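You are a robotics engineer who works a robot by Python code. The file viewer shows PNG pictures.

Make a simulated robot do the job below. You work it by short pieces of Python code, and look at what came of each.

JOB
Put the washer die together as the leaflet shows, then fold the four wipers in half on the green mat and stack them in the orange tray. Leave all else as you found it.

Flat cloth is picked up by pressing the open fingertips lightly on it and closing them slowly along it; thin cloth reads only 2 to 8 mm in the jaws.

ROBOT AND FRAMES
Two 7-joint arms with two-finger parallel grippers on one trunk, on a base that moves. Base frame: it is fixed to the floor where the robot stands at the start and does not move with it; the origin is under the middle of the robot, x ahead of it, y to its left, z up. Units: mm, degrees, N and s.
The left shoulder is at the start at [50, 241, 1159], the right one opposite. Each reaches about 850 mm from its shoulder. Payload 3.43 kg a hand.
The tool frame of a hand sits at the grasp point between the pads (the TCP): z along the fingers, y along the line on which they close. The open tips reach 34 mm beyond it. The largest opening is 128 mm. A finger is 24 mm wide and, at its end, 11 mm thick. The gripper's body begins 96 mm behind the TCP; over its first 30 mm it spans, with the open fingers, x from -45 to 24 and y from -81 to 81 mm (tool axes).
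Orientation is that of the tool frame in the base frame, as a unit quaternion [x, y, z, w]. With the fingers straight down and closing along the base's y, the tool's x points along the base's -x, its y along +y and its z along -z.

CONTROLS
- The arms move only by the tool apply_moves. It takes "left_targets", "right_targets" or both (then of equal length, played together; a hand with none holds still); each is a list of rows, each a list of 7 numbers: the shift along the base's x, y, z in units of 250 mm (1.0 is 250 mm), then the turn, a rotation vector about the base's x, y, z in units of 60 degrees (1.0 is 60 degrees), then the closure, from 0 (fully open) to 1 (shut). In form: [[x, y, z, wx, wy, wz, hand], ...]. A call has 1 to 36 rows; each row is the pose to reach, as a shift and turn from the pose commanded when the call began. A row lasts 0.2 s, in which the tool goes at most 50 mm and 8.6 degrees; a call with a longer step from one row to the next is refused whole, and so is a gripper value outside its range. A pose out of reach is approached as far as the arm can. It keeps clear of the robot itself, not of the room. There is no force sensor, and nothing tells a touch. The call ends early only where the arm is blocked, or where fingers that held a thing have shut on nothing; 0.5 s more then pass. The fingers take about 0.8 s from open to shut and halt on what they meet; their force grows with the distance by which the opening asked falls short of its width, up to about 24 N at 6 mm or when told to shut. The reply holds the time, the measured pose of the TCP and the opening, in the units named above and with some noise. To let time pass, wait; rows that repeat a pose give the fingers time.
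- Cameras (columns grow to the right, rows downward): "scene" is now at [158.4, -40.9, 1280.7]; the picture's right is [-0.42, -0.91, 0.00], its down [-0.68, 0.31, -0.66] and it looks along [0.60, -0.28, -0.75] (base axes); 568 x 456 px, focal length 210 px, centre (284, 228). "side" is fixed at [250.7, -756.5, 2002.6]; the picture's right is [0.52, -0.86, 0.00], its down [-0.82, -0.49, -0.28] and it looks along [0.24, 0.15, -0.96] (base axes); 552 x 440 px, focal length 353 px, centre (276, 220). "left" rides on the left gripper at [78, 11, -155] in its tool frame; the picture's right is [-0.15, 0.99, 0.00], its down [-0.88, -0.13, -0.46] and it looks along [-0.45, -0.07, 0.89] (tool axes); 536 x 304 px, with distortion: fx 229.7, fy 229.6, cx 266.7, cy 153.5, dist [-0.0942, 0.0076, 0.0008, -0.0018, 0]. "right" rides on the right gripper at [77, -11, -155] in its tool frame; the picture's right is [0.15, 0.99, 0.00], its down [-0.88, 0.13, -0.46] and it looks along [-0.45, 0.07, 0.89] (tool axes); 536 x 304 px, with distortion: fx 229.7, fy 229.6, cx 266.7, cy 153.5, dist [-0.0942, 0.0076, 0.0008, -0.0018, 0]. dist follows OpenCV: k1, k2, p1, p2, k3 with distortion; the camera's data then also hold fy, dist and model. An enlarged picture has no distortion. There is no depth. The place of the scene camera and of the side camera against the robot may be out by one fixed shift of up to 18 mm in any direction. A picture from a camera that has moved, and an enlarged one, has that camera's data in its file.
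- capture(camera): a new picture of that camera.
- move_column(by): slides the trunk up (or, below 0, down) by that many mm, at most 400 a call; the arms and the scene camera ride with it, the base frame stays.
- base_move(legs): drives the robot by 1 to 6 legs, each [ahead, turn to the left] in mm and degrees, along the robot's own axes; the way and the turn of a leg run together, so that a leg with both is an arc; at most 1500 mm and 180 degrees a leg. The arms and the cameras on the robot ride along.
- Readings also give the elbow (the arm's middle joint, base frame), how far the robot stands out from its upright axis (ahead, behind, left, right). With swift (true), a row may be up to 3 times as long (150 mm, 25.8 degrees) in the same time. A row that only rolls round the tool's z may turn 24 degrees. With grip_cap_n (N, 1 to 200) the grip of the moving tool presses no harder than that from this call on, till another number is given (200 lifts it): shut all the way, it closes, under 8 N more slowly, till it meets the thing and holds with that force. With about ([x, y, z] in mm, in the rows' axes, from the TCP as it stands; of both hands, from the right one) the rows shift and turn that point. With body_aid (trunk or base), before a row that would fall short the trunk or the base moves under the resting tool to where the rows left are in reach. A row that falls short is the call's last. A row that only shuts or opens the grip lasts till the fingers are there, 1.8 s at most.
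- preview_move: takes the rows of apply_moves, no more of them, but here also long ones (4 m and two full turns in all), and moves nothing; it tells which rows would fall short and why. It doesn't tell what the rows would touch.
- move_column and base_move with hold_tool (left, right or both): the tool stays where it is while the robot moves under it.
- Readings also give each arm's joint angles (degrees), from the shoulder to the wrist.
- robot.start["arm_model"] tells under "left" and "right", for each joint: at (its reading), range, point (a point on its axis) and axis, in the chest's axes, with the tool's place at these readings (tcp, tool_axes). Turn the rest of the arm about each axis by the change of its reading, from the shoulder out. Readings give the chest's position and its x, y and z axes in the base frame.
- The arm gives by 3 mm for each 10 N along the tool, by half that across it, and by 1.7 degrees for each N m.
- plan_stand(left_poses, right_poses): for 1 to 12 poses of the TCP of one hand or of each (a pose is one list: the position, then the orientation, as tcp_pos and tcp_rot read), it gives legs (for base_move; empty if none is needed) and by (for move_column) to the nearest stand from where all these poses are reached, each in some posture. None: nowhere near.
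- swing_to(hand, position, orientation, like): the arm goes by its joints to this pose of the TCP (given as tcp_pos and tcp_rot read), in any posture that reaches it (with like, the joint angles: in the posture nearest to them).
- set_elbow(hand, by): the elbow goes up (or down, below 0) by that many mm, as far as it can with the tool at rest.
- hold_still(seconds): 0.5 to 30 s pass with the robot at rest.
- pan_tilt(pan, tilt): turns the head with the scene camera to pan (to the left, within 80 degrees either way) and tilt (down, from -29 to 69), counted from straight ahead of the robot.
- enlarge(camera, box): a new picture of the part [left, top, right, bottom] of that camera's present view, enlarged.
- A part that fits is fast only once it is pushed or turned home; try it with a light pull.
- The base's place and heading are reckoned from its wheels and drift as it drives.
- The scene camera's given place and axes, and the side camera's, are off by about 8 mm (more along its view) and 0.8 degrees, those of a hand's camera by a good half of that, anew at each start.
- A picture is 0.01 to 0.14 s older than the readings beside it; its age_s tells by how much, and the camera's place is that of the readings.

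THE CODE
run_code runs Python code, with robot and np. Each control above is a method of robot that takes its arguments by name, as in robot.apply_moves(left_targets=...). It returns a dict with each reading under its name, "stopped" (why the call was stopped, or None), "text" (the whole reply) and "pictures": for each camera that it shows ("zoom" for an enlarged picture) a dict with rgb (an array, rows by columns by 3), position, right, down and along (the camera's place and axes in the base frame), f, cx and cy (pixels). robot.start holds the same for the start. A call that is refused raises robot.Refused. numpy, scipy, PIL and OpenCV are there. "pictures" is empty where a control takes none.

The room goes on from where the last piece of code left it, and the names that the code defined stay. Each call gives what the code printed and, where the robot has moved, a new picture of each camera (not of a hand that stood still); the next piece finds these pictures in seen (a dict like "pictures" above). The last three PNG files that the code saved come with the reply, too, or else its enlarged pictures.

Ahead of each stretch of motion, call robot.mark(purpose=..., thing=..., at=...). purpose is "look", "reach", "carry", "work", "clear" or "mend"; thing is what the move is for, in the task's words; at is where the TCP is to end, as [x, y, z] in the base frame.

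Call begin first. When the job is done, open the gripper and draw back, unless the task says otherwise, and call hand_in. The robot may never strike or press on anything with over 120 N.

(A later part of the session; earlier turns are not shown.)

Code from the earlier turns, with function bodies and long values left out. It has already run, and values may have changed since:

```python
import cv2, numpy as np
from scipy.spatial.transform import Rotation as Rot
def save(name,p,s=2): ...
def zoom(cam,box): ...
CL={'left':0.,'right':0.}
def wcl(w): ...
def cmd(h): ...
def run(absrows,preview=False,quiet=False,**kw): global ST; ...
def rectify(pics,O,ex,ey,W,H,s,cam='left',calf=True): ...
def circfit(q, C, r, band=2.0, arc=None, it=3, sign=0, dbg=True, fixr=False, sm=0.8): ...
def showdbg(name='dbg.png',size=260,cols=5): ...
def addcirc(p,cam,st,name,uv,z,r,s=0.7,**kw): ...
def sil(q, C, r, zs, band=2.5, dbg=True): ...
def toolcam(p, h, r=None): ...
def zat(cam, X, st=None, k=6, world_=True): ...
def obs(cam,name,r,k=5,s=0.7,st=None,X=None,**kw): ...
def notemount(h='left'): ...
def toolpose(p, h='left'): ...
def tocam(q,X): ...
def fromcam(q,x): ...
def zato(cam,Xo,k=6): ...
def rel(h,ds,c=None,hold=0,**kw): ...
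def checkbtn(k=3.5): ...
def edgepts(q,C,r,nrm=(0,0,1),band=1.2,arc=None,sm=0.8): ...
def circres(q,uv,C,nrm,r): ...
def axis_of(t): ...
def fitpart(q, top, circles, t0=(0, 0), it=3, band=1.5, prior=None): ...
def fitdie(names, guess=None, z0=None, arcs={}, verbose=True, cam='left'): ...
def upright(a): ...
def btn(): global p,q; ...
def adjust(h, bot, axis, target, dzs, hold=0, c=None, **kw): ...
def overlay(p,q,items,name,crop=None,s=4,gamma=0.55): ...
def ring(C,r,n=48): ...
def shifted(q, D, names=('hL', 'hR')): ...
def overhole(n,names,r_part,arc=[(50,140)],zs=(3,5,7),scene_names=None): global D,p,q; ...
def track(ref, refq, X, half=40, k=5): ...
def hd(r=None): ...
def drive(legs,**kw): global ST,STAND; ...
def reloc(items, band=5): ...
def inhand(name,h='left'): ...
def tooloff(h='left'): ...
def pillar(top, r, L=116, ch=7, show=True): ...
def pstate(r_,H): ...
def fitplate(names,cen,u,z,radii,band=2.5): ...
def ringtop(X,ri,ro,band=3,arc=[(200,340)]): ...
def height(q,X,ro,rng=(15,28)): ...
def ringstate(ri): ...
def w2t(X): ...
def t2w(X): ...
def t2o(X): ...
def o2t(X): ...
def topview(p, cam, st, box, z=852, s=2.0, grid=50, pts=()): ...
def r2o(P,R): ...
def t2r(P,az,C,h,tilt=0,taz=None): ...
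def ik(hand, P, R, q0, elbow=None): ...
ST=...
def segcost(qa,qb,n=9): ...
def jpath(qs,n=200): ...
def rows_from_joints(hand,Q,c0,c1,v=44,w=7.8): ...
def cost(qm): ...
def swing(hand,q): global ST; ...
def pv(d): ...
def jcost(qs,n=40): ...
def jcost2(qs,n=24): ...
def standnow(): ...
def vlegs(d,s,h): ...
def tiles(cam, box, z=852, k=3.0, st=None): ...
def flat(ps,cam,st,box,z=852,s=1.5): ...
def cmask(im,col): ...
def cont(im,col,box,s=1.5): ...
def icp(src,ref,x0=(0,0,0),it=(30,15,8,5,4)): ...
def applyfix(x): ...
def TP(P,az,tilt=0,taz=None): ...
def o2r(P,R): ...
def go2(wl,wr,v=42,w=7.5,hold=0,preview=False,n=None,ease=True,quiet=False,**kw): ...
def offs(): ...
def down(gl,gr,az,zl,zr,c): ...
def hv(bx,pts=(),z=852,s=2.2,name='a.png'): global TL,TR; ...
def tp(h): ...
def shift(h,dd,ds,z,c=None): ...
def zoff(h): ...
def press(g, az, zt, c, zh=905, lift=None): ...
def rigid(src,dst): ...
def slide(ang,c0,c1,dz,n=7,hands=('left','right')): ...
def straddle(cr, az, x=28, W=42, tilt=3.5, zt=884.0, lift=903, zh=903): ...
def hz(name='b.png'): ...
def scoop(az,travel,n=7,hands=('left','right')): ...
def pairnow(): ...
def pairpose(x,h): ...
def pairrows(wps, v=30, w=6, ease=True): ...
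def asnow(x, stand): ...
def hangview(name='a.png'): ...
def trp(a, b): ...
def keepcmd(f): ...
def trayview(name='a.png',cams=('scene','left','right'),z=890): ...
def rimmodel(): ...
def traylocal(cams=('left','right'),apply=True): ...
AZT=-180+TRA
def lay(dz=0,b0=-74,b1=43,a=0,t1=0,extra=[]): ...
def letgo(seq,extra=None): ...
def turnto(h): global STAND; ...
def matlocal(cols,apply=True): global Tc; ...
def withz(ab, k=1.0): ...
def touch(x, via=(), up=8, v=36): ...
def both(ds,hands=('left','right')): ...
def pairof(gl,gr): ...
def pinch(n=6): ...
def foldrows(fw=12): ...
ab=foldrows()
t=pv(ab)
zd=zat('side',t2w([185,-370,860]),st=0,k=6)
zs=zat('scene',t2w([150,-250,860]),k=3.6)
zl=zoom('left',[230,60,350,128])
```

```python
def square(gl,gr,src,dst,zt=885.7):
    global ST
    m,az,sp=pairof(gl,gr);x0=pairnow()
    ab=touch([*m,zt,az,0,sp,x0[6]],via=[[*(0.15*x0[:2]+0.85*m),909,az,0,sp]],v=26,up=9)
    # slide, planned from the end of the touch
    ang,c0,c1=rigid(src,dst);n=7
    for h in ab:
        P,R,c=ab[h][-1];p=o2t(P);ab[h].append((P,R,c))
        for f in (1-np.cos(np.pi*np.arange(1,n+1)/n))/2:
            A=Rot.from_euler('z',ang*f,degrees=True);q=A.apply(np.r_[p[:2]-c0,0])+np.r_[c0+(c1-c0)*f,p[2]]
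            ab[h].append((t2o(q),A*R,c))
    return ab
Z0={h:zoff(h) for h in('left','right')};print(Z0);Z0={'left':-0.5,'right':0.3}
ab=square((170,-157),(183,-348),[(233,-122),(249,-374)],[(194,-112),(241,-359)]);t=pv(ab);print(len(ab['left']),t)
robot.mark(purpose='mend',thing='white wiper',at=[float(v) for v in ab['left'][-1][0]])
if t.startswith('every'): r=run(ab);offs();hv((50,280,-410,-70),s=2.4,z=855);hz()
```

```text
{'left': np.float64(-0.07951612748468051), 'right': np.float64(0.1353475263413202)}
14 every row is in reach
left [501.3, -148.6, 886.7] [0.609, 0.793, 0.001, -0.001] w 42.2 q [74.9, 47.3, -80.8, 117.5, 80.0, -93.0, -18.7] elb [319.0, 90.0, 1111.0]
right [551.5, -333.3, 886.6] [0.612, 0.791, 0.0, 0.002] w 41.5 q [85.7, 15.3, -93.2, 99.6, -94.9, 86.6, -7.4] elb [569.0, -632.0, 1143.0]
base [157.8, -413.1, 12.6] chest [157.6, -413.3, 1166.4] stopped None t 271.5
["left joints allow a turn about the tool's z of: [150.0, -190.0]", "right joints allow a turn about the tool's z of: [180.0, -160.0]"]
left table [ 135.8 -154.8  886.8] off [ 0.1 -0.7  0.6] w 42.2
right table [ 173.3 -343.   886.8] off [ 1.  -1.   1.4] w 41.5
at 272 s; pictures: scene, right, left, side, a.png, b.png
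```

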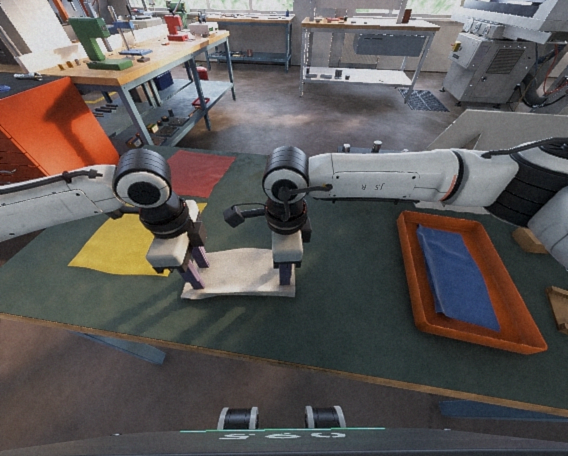

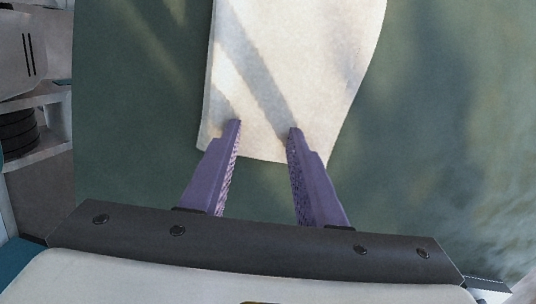

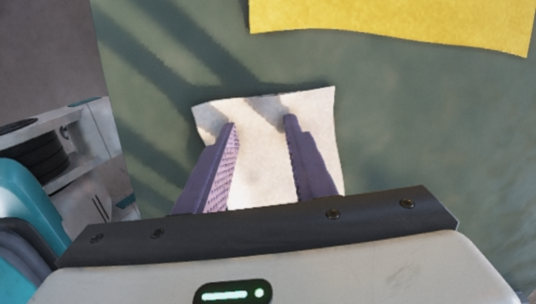

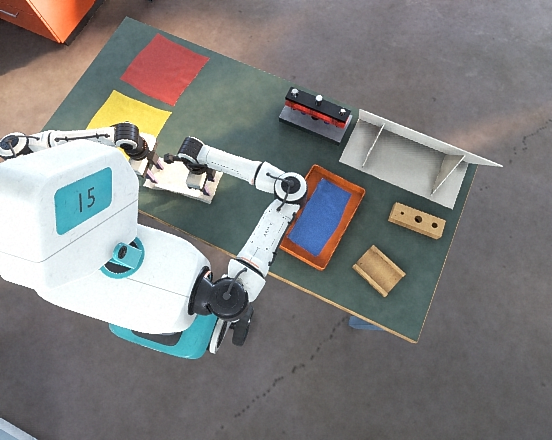

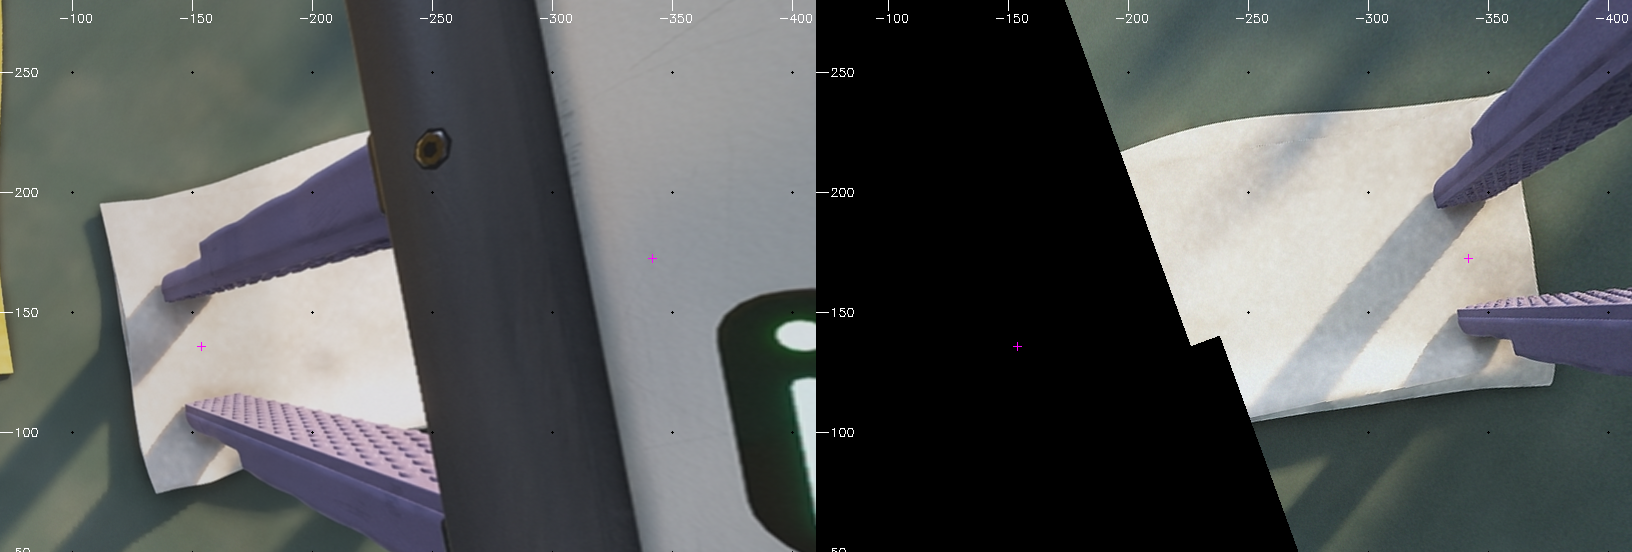

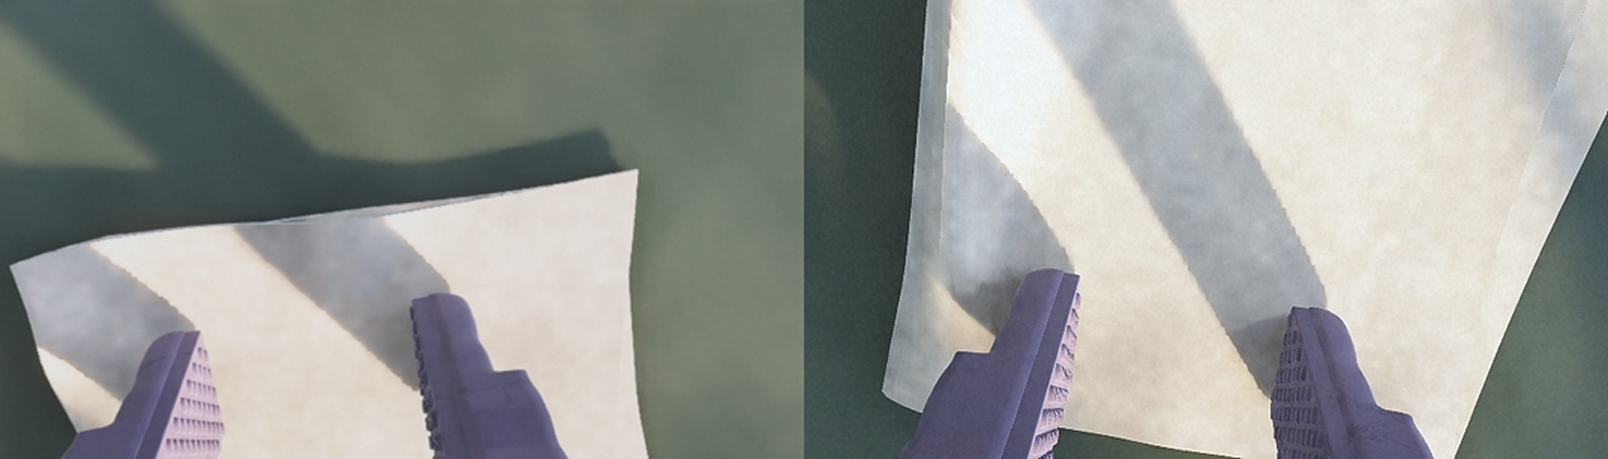

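```python
cr={'left':(81.5,-164),'right':(118,-349)};_,AZ,_=pairof(cr['left'],cr['right']);print(AZ)
ab=straddle(cr,AZ,lift=907,zh=907);t=pv(ab);print(t,len(ab['left']))
robot.mark(purpose='reach',thing='folded white wiper',at=[float(v) for v in ab['left'][-1][0]])
if t.startswith('every'): r=run(ab);offs();hz();hv((50,280,-410,-70),s=2.4,z=855)
```

```text
-78.83904217599743
every row is in reach 8
left [452.5, -160.5, 885.8] [0.61, 0.792, 0.022, 0.017] w 42.1 q [74.6, 51.6, -82.2, 131.1, 76.8, -92.4, -9.3] elb [300.0, 102.0, 1109.0]
right [501.6, -342.7, 885.8] [0.608, 0.793, 0.025, 0.019] w 41.4 q [87.5, 15.7, -95.3, 112.5, -98.2, 85.7, 5.0] elb [569.0, -634.0, 1147.0]
base [157.9, -413.1, 12.6] chest [157.5, -413.3, 1162.0] stopped None t 273.3
["left joints allow a turn about the tool's z of: [160.0, -190.0]", "right joints allow a turn about the tool's z of: [170.0, -170.0]"]
left table [  86.3 -163.2  885.9] off [-0.  -0.1  1.4] w 42.1
right table [ 123. -349.  886.] off [ 0.3 -1.   2.2] w 41.4
at 273 s; pictures: scene, right, left, side, b.png, a.png
```

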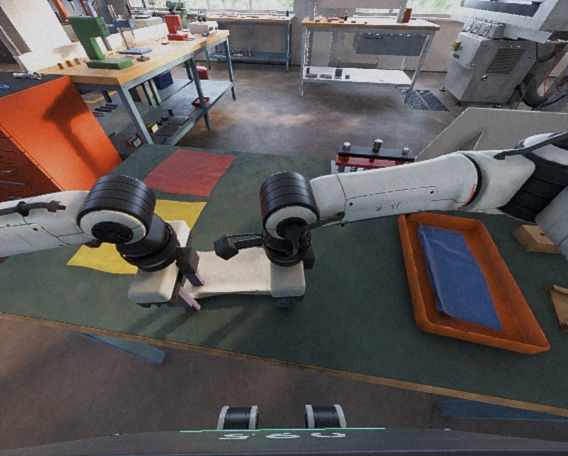

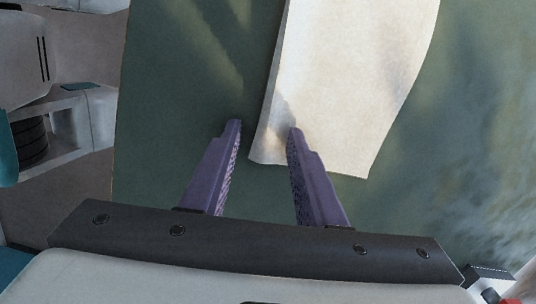

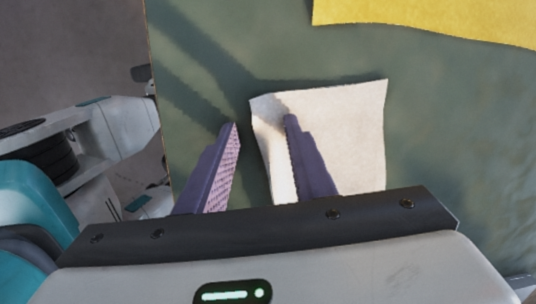

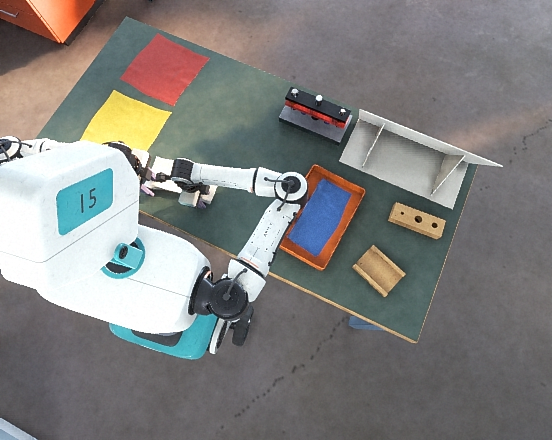

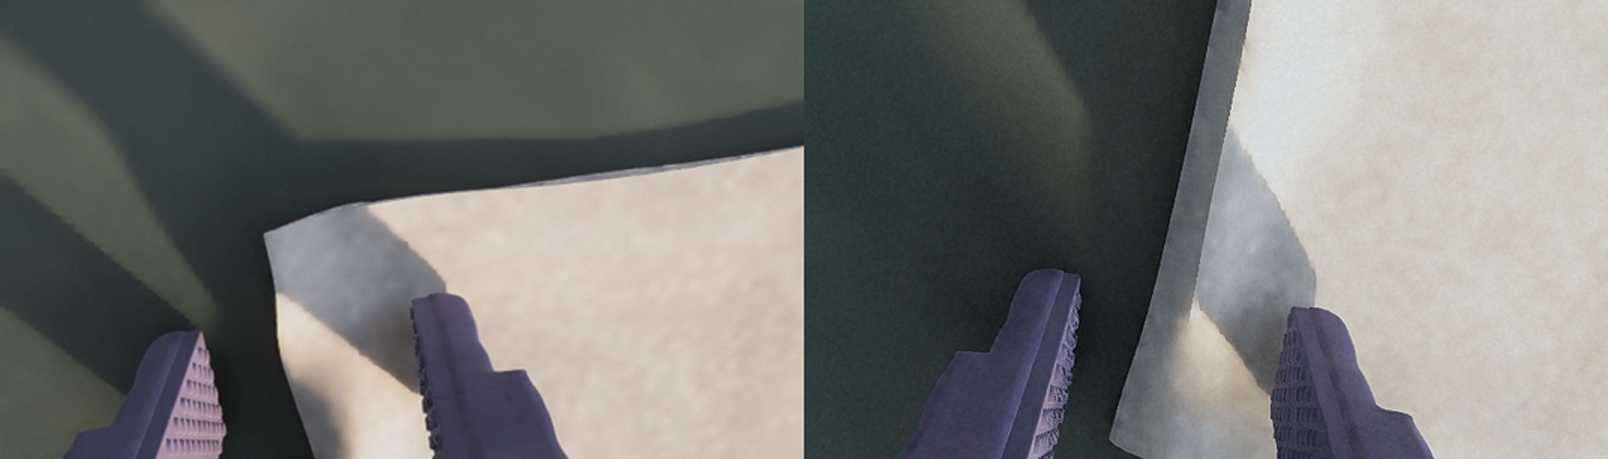

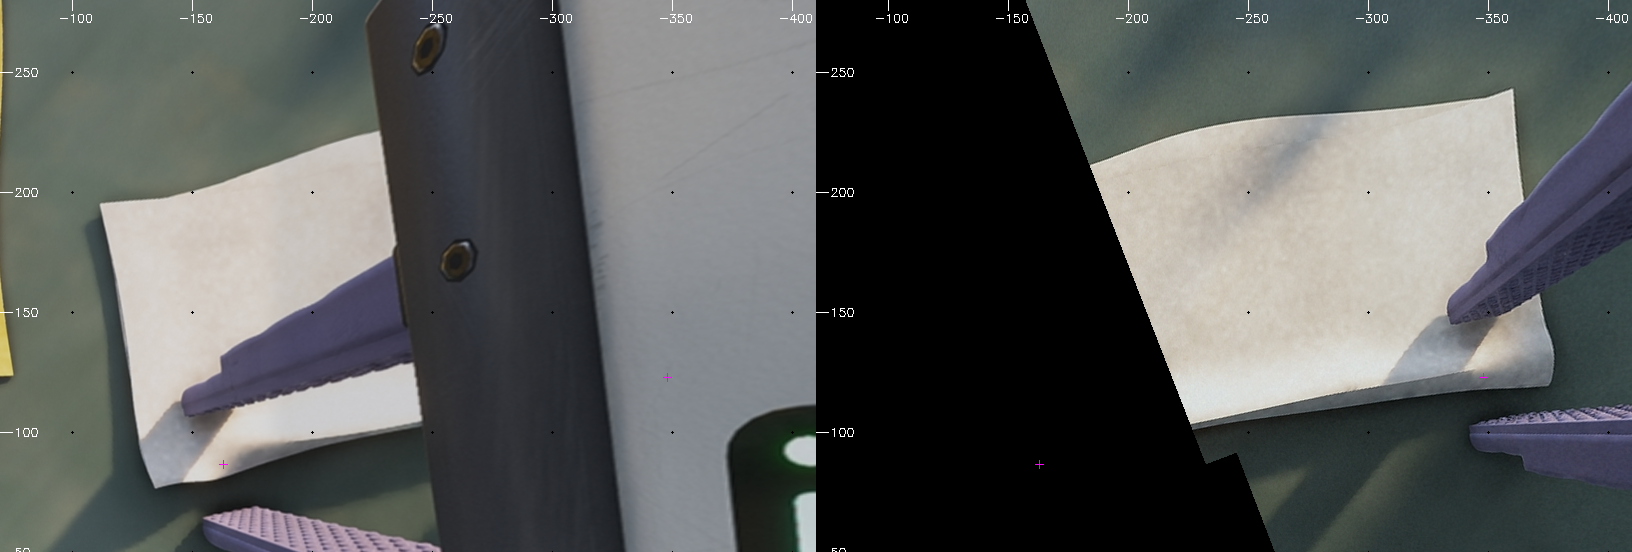

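```python
ab=scoop(AZ,22);robot.mark(purpose='work',thing='folded white wiper',at=[float(v) for v in ab['left'][-1][0]])
r=run(ab);offs();hz();hv((50,280,-410,-70),s=2.4,z=855)
```

```text
left [472.9, -155.5, 886.0] [0.611, 0.791, 0.022, 0.017] w 5.3 q [75.0, 50.4, -81.8, 126.6, 77.3, -92.2, -12.8] elb [306.0, 99.0, 1109.0]
right [521.1, -336.2, 886.1] [0.608, 0.793, 0.022, 0.019] w 4.9 q [87.6, 15.2, -95.0, 108.0, -97.4, 85.6, 0.9] elb [569.0, -632.0, 1147.0]
base [157.8, -413.1, 12.6] chest [156.9, -413.6, 1161.8] stopped None t 275.7
["left joints allow a turn about the tool's z of: [160.0, -190.0]", "right joints allow a turn about the tool's z of: [180.0, -170.0]"]
left table [ 106.9 -159.6  886.1] off [-0.9 -0.9  1.6] w 5.3
right table [ 143.  -343.9  886.3] off [-1.4 -0.2  2.6] w 4.9
at 276 s; pictures: scene, right, left, side, b.png, a.png
```

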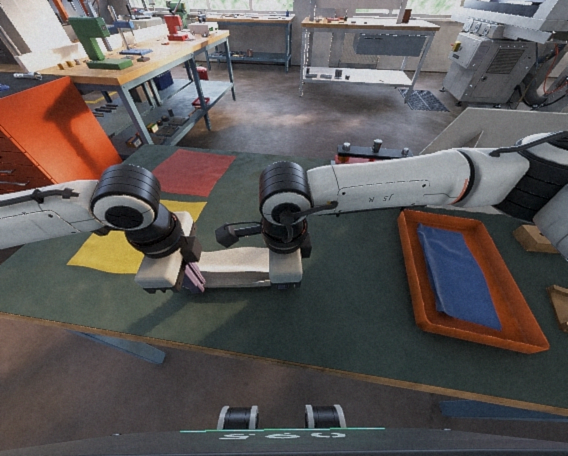

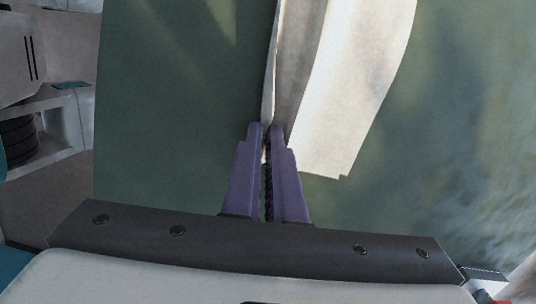

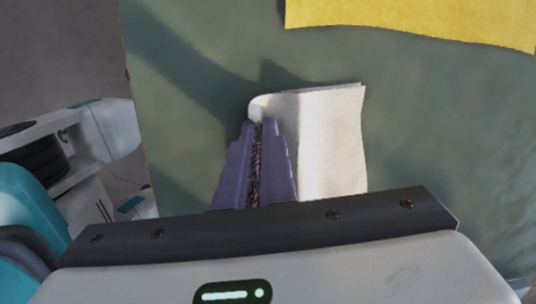

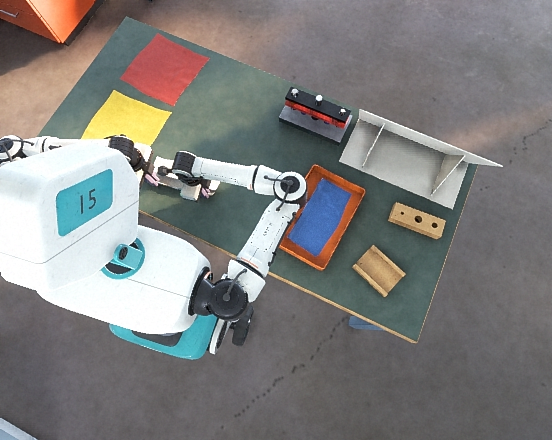

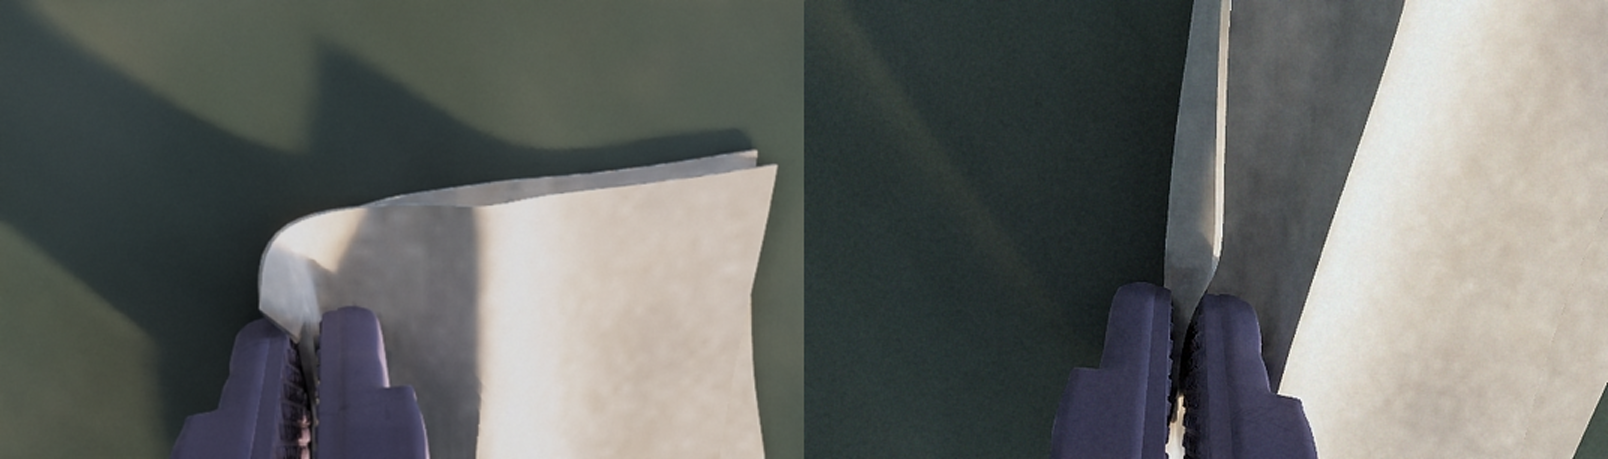

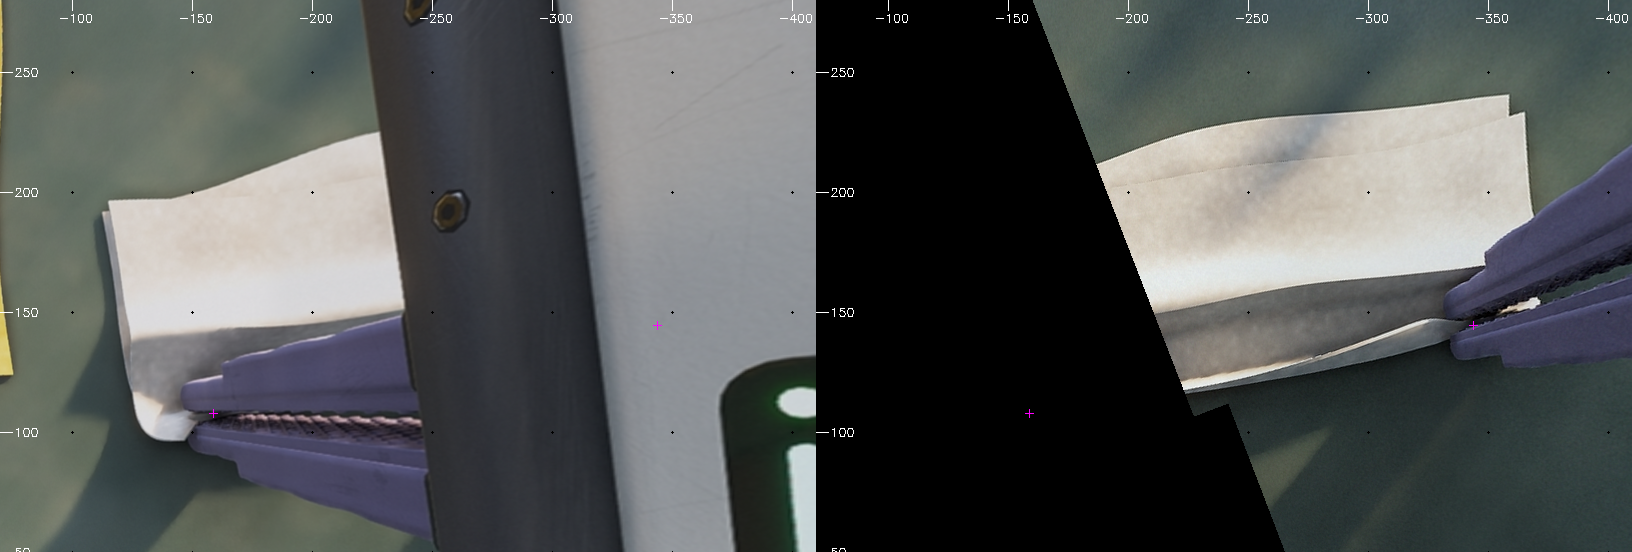

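```python
def layprof(sg,dz0=0,dz1=0,b0=72,b1=44,t0=9,t1=0,a=0):
    # sg=+1: the crease ends on the tray's left side; dz0, dz1: height of the pile under the free edges and under the crease
    prof=[(-b0,1012,t0,0),(-b0+7,995,t0*0.9,0),(-b0+50,960,(t0+t1)/2,0.3),(-b0+88,924,t0*0.2+t1*0.8,0.7),(b1-6,902,t1,1),(b1,897,t1,1)]
    return [[*trp(a,sg*(b+34*np.sin(np.radians(t)))),z+dz0+(dz1-dz0)*f,AZT,sg*t] for b,z,t,f in prof]
STT=(*standnow()[:2],-55);L=layprof(-1,dz0=9,dz1=3,b0=70,b1=45,t0=6)
carry=[*L[0][:2],1044,AZT,L[0][4]];cn=asnow(carry,STT);x=pairnow();print(np.round(cn,1),x)
ab2=pairrows([[x[0]+60,x[1]+25,1010,x[3]-5,2],cn]+[asnow(l,STT) for l in L]+[asnow([*trp(0,-60),900,AZT,0],STT),asnow([*trp(0,-48),965,AZT,0],STT)],v=44,w=7.5)
print(len(ab2['left']),pv(ab2))
```

```text
[ 219.2  -95.9 1044.  -120.3   -6. ] [ 126.2 -251.3  884.1  -78.8    3.5  188.6    1. ]
17 every row is in reach
at 276 s; pictures: scene, side
```

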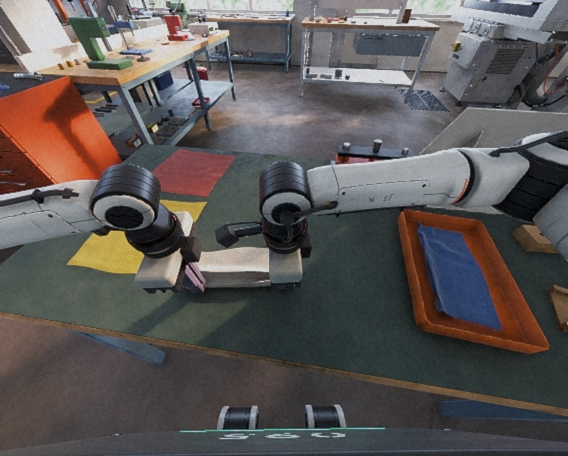

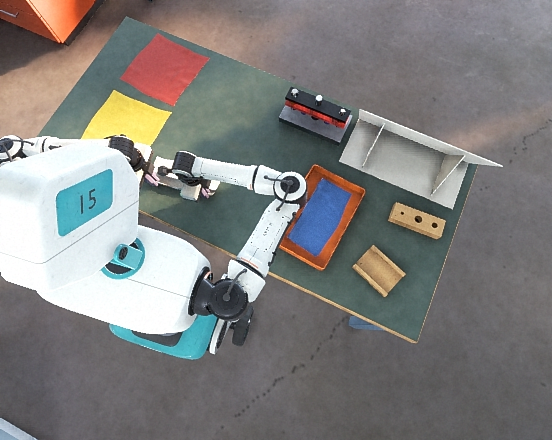

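```python
ab=pairrows([[x[0]+20,x[1]+4,935],[x[0]+58,x[1]+20,1012,x[3]-6,1],cn],v=34);t=pv(ab);print(len(ab['left']),t)
robot.mark(purpose='carry',thing='folded white wiper',at=[float(v) for v in t2o([*trp(95,-45),900])])
if t.startswith('every'):
    r=run(ab);hangview('b.png')
    if min(r['left_width'],r['right_width'])>1:
        turnto(-55);traylocal();print(standnow(),pairnow());trayview()
```

```text
13 every row is in reach
left [622.4, -0.0, 1043.6] [0.848, 0.528, -0.029, -0.045] w 3.4 q [100.9, 38.3, -87.3, 68.0, 93.7, -108.1, -98.6] elb [360.0, 60.0, 1215.0]
right [538.9, -168.4, 1044.1] [0.849, 0.526, -0.027, -0.044] w 2.8 q [102.1, -16.3, -83.5, 54.7, -76.7, 97.0, 22.1] elb [514.0, -472.0, 1229.0]
base [157.8, -413.1, 12.6] chest [157.7, -413.1, 1165.2] stopped None t 278.8
["left joints allow a turn about the tool's z of: [70.0, -270.0]", "right joints allow a turn about the tool's z of: [150.0, -190.0]"]
left [740.9, -630.0, 1043.9] [0.999, 0.012, -0.003, -0.052] w 3.1 q [100.8, 38.2, -87.1, 67.8, 93.7, -108.1, -99.1] elb [670.0, -370.0, 1214.0]
base [156.0, -411.5, -49.3] chest [157.7, -413.2, 1165.2] stopped None t 282.8
(np.float64(-224.98312497803948), np.float64(-395.0769346445199), np.float64(-54.931371847827634))
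left 793
right 981
fix [ 2.2  6.3 -0.1] median 1.1065526875606309
(np.float64(-222.82027267299273), np.float64(-388.7855899003762), np.float64(-55.07876065970198)) [ 243.2 -658.1 1043.9 -184.3   -6.   188.4    1. ]
at 283 s; pictures: scene, right, left, side, b.png, a.png
```

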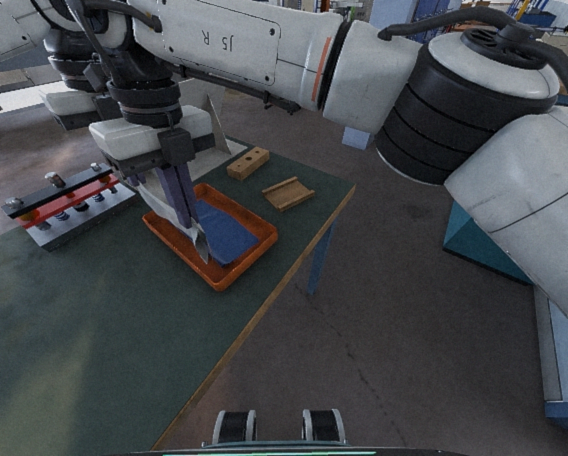

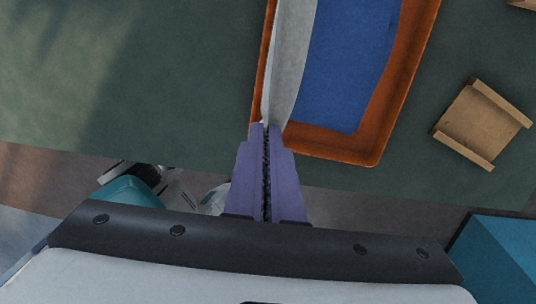

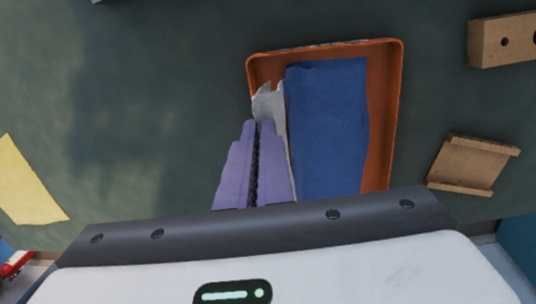

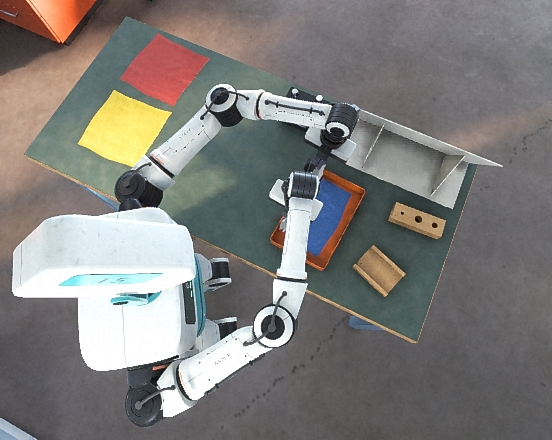

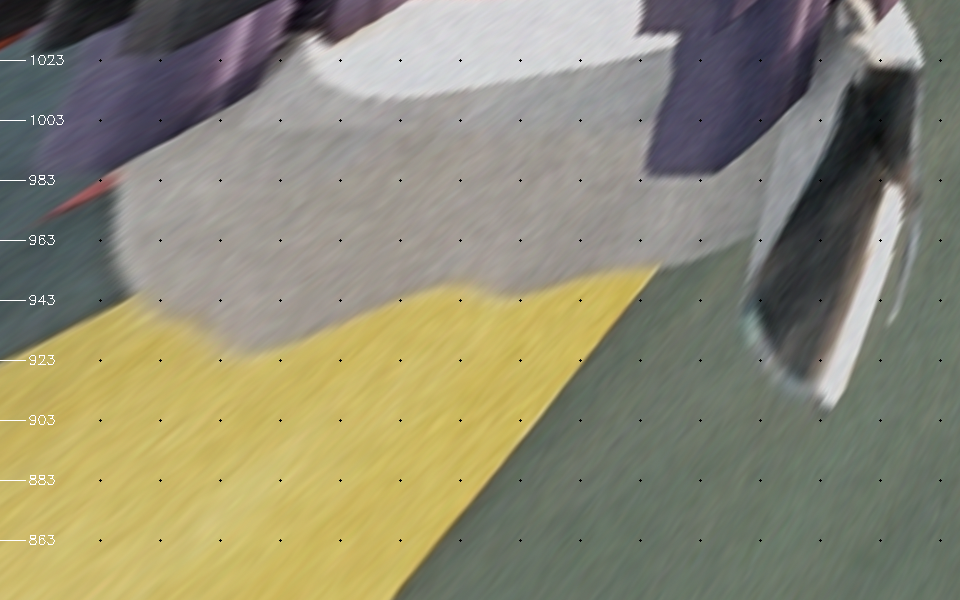

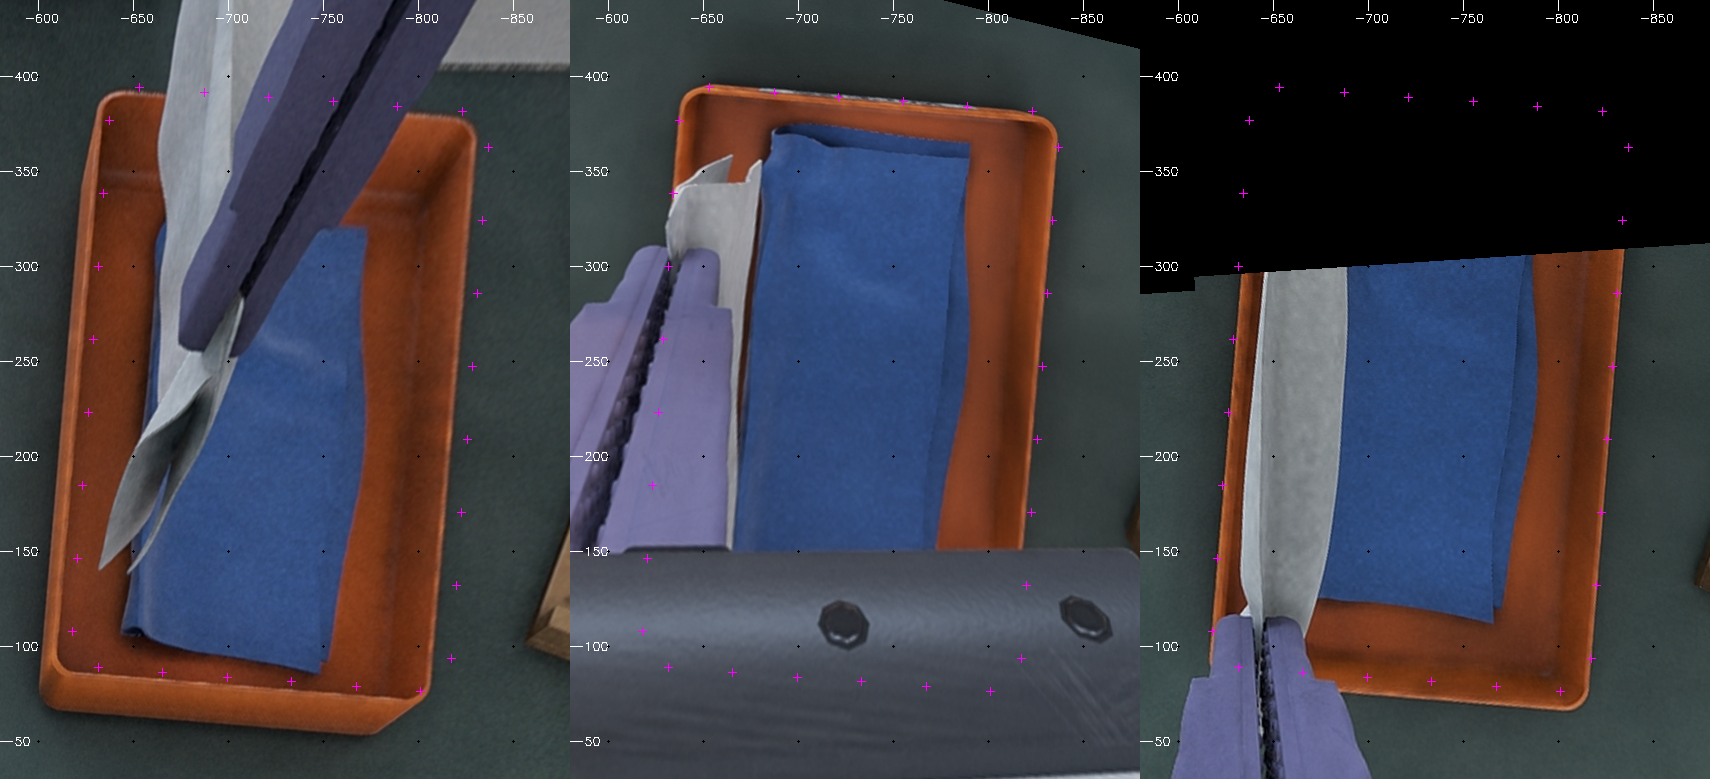

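```python
L=layprof(-1,dz0=9,dz1=3,b0=76,b1=46,t0=6)
ab=pairrows(L,v=20);t=pv(ab);print(len(ab['left']),t,pv(pairrows(L+[[*trp(0,-61),900,AZT,0],[*trp(0,-48),965,AZT,0]],v=30)))
if t.startswith('every'):
    r=run(ab);offs();trayview(z=860);hz()
```

```text
12 every row is in reach every row is in reach
left [740.1, -745.6, 900.4] [1.0, 0.016, 0.002, -0.001] w 3.2 q [86.0, 19.4, -86.9, 42.7, 86.0, -88.5, -105.5] elb [631.0, -466.0, 1146.0]
right [552.7, -750.5, 900.8] [1.0, 0.015, 0.001, -0.001] w 2.8 q [89.3, -8.8, -95.3, 52.7, -87.3, 85.3, 10.4] elb [256.0, -793.9, 1160.0]
base [156.0, -411.5, -49.3] chest [157.5, -413.0, 1165.2] stopped None t 285.7
["left joints allow a turn about the tool's z of: [60.0, -280.0]", "right joints allow a turn about the tool's z of: [160.0, -180.0]"]
left table [ 324.3 -780.8  900.4] off [-1.2 -0.9  0.4] w 3.2
right table [ 136.3 -767.5  900.8] off [-1.4 -1.   0.8] w 2.8
at 286 s; pictures: scene, right, left, side, a.png, b.png
```

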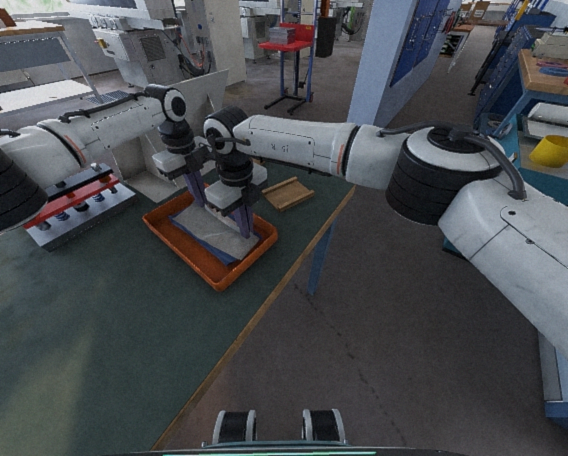

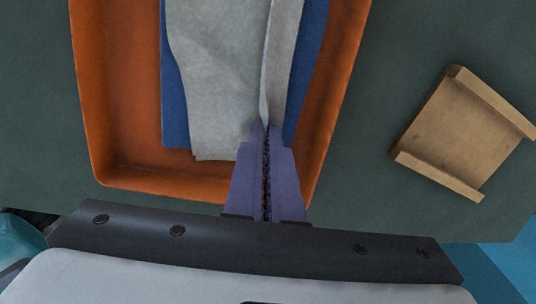

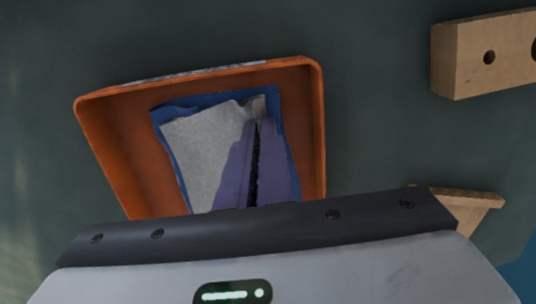

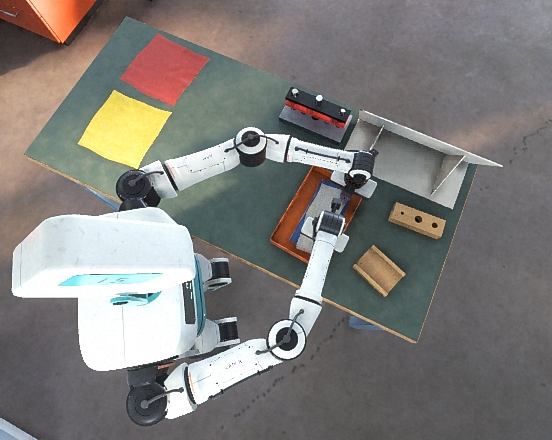

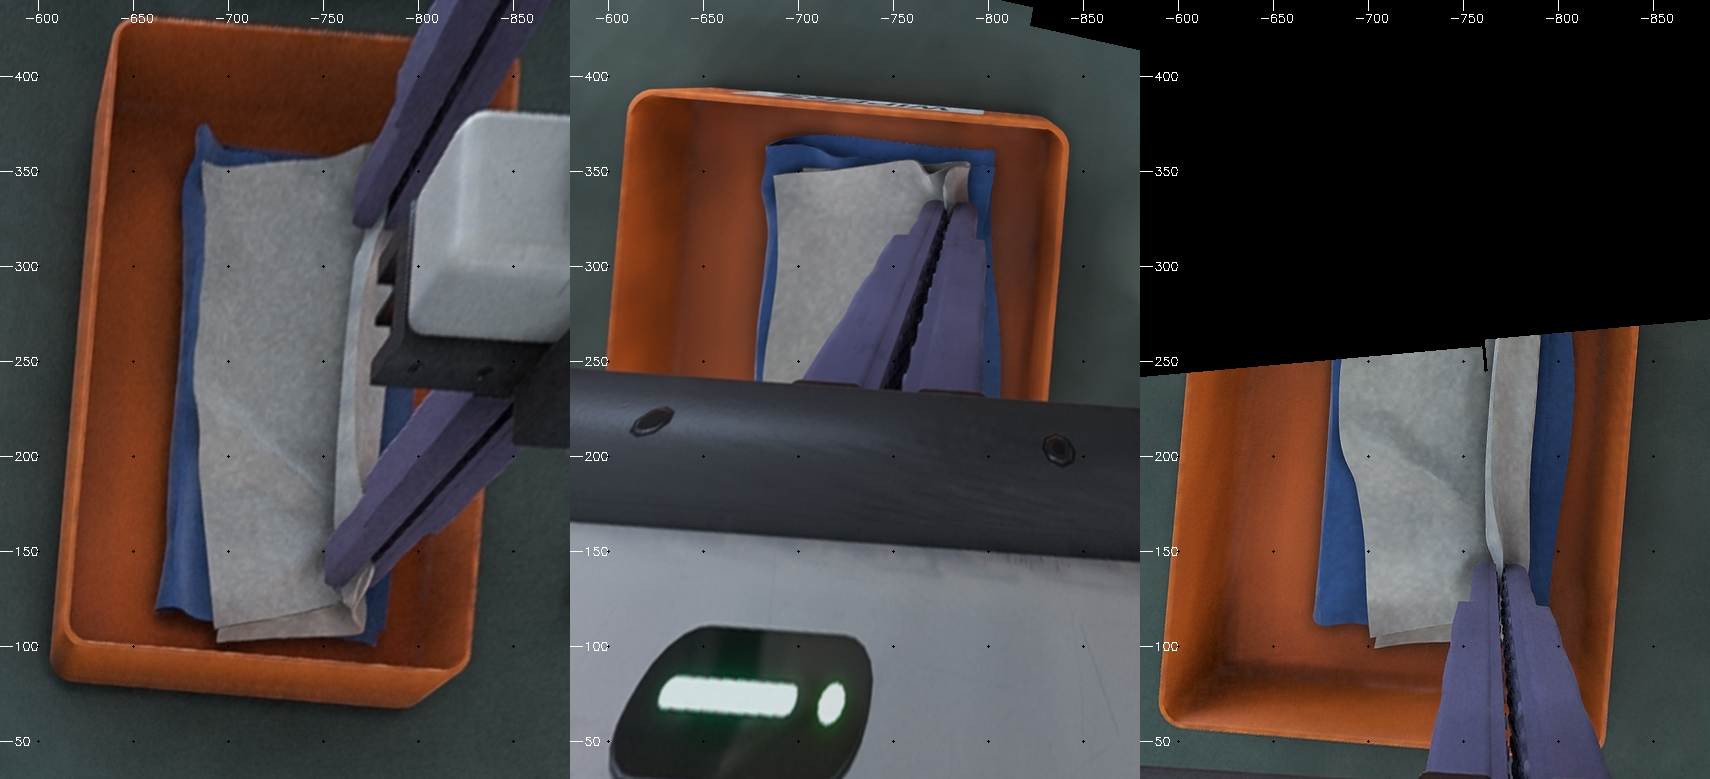

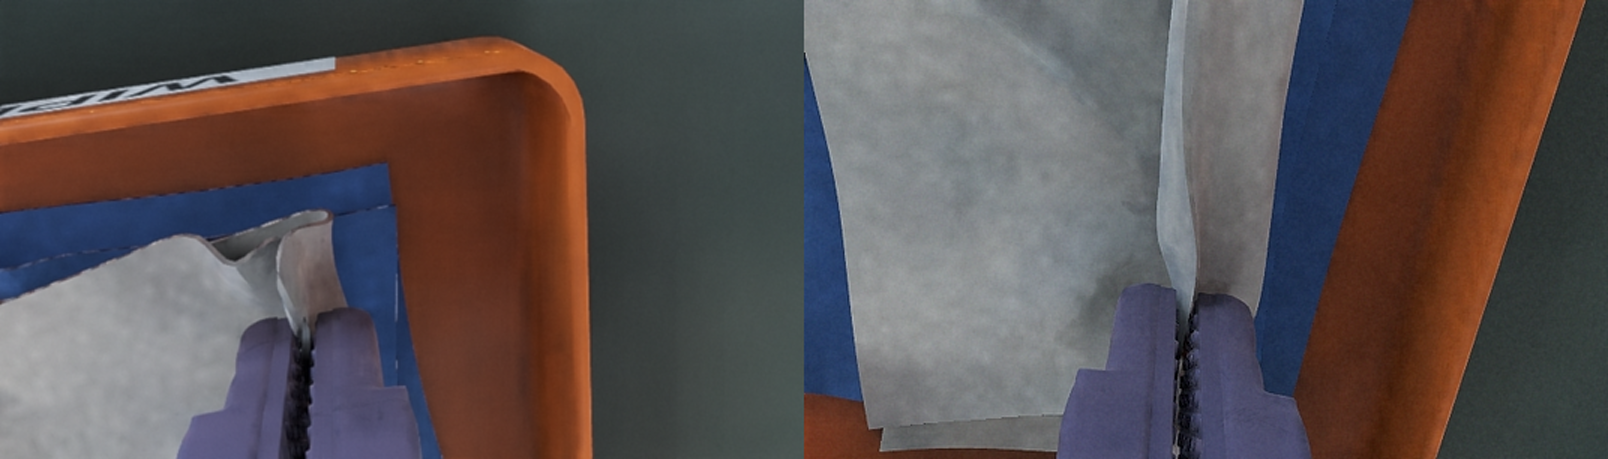

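```python
ab=pairrows([[*trp(3,-18),935,AZT,-1],[*trp(4,35),1000,AZT,-4],[*trp(4,80),1028,AZT,-6]],v=28);t=pv(ab);print(len(ab['left']),t)
robot.mark(purpose='mend',thing='folded white wiper',at=[float(v) for v in ab['left'][-1][0]])
if t.startswith('every'):
    r=run(ab);offs();trayview(z=885);x=pairnow();save('b.png',zat('scene',t2w([x[0]-60,x[1],935]),k=4.5),1.6)
```

```text
9 every row is in reach
left [741.9, -619.7, 1027.4] [0.998, 0.017, -0.001, -0.053] w 3.1 q [99.6, 40.9, -87.7, 71.5, 93.3, -106.4, -97.8] elb [675.0, -357.0, 1207.0]
right [553.2, -624.8, 1027.9] [0.999, 0.016, -0.001, -0.051] w 2.8 q [100.7, -16.7, -84.6, 56.3, -77.3, 95.2, 23.4] elb [275.0, -754.0, 1221.0]
base [156.0, -411.5, -49.3] chest [157.7, -413.2, 1164.8] stopped None t 288.5
["left joints allow a turn about the tool's z of: [70.0, -270.0]", "right joints allow a turn about the tool's z of: [150.0, -190.0]"]
left table [ 338.8 -656.  1027.1] off [ 0.3 -1.3 -0.9] w 3.1
right table [ 149.4 -642.5 1027.8] off [-1.2 -1.4 -0.2] w 2.8
at 289 s; pictures: scene, right, left, side, a.png, b.png
```

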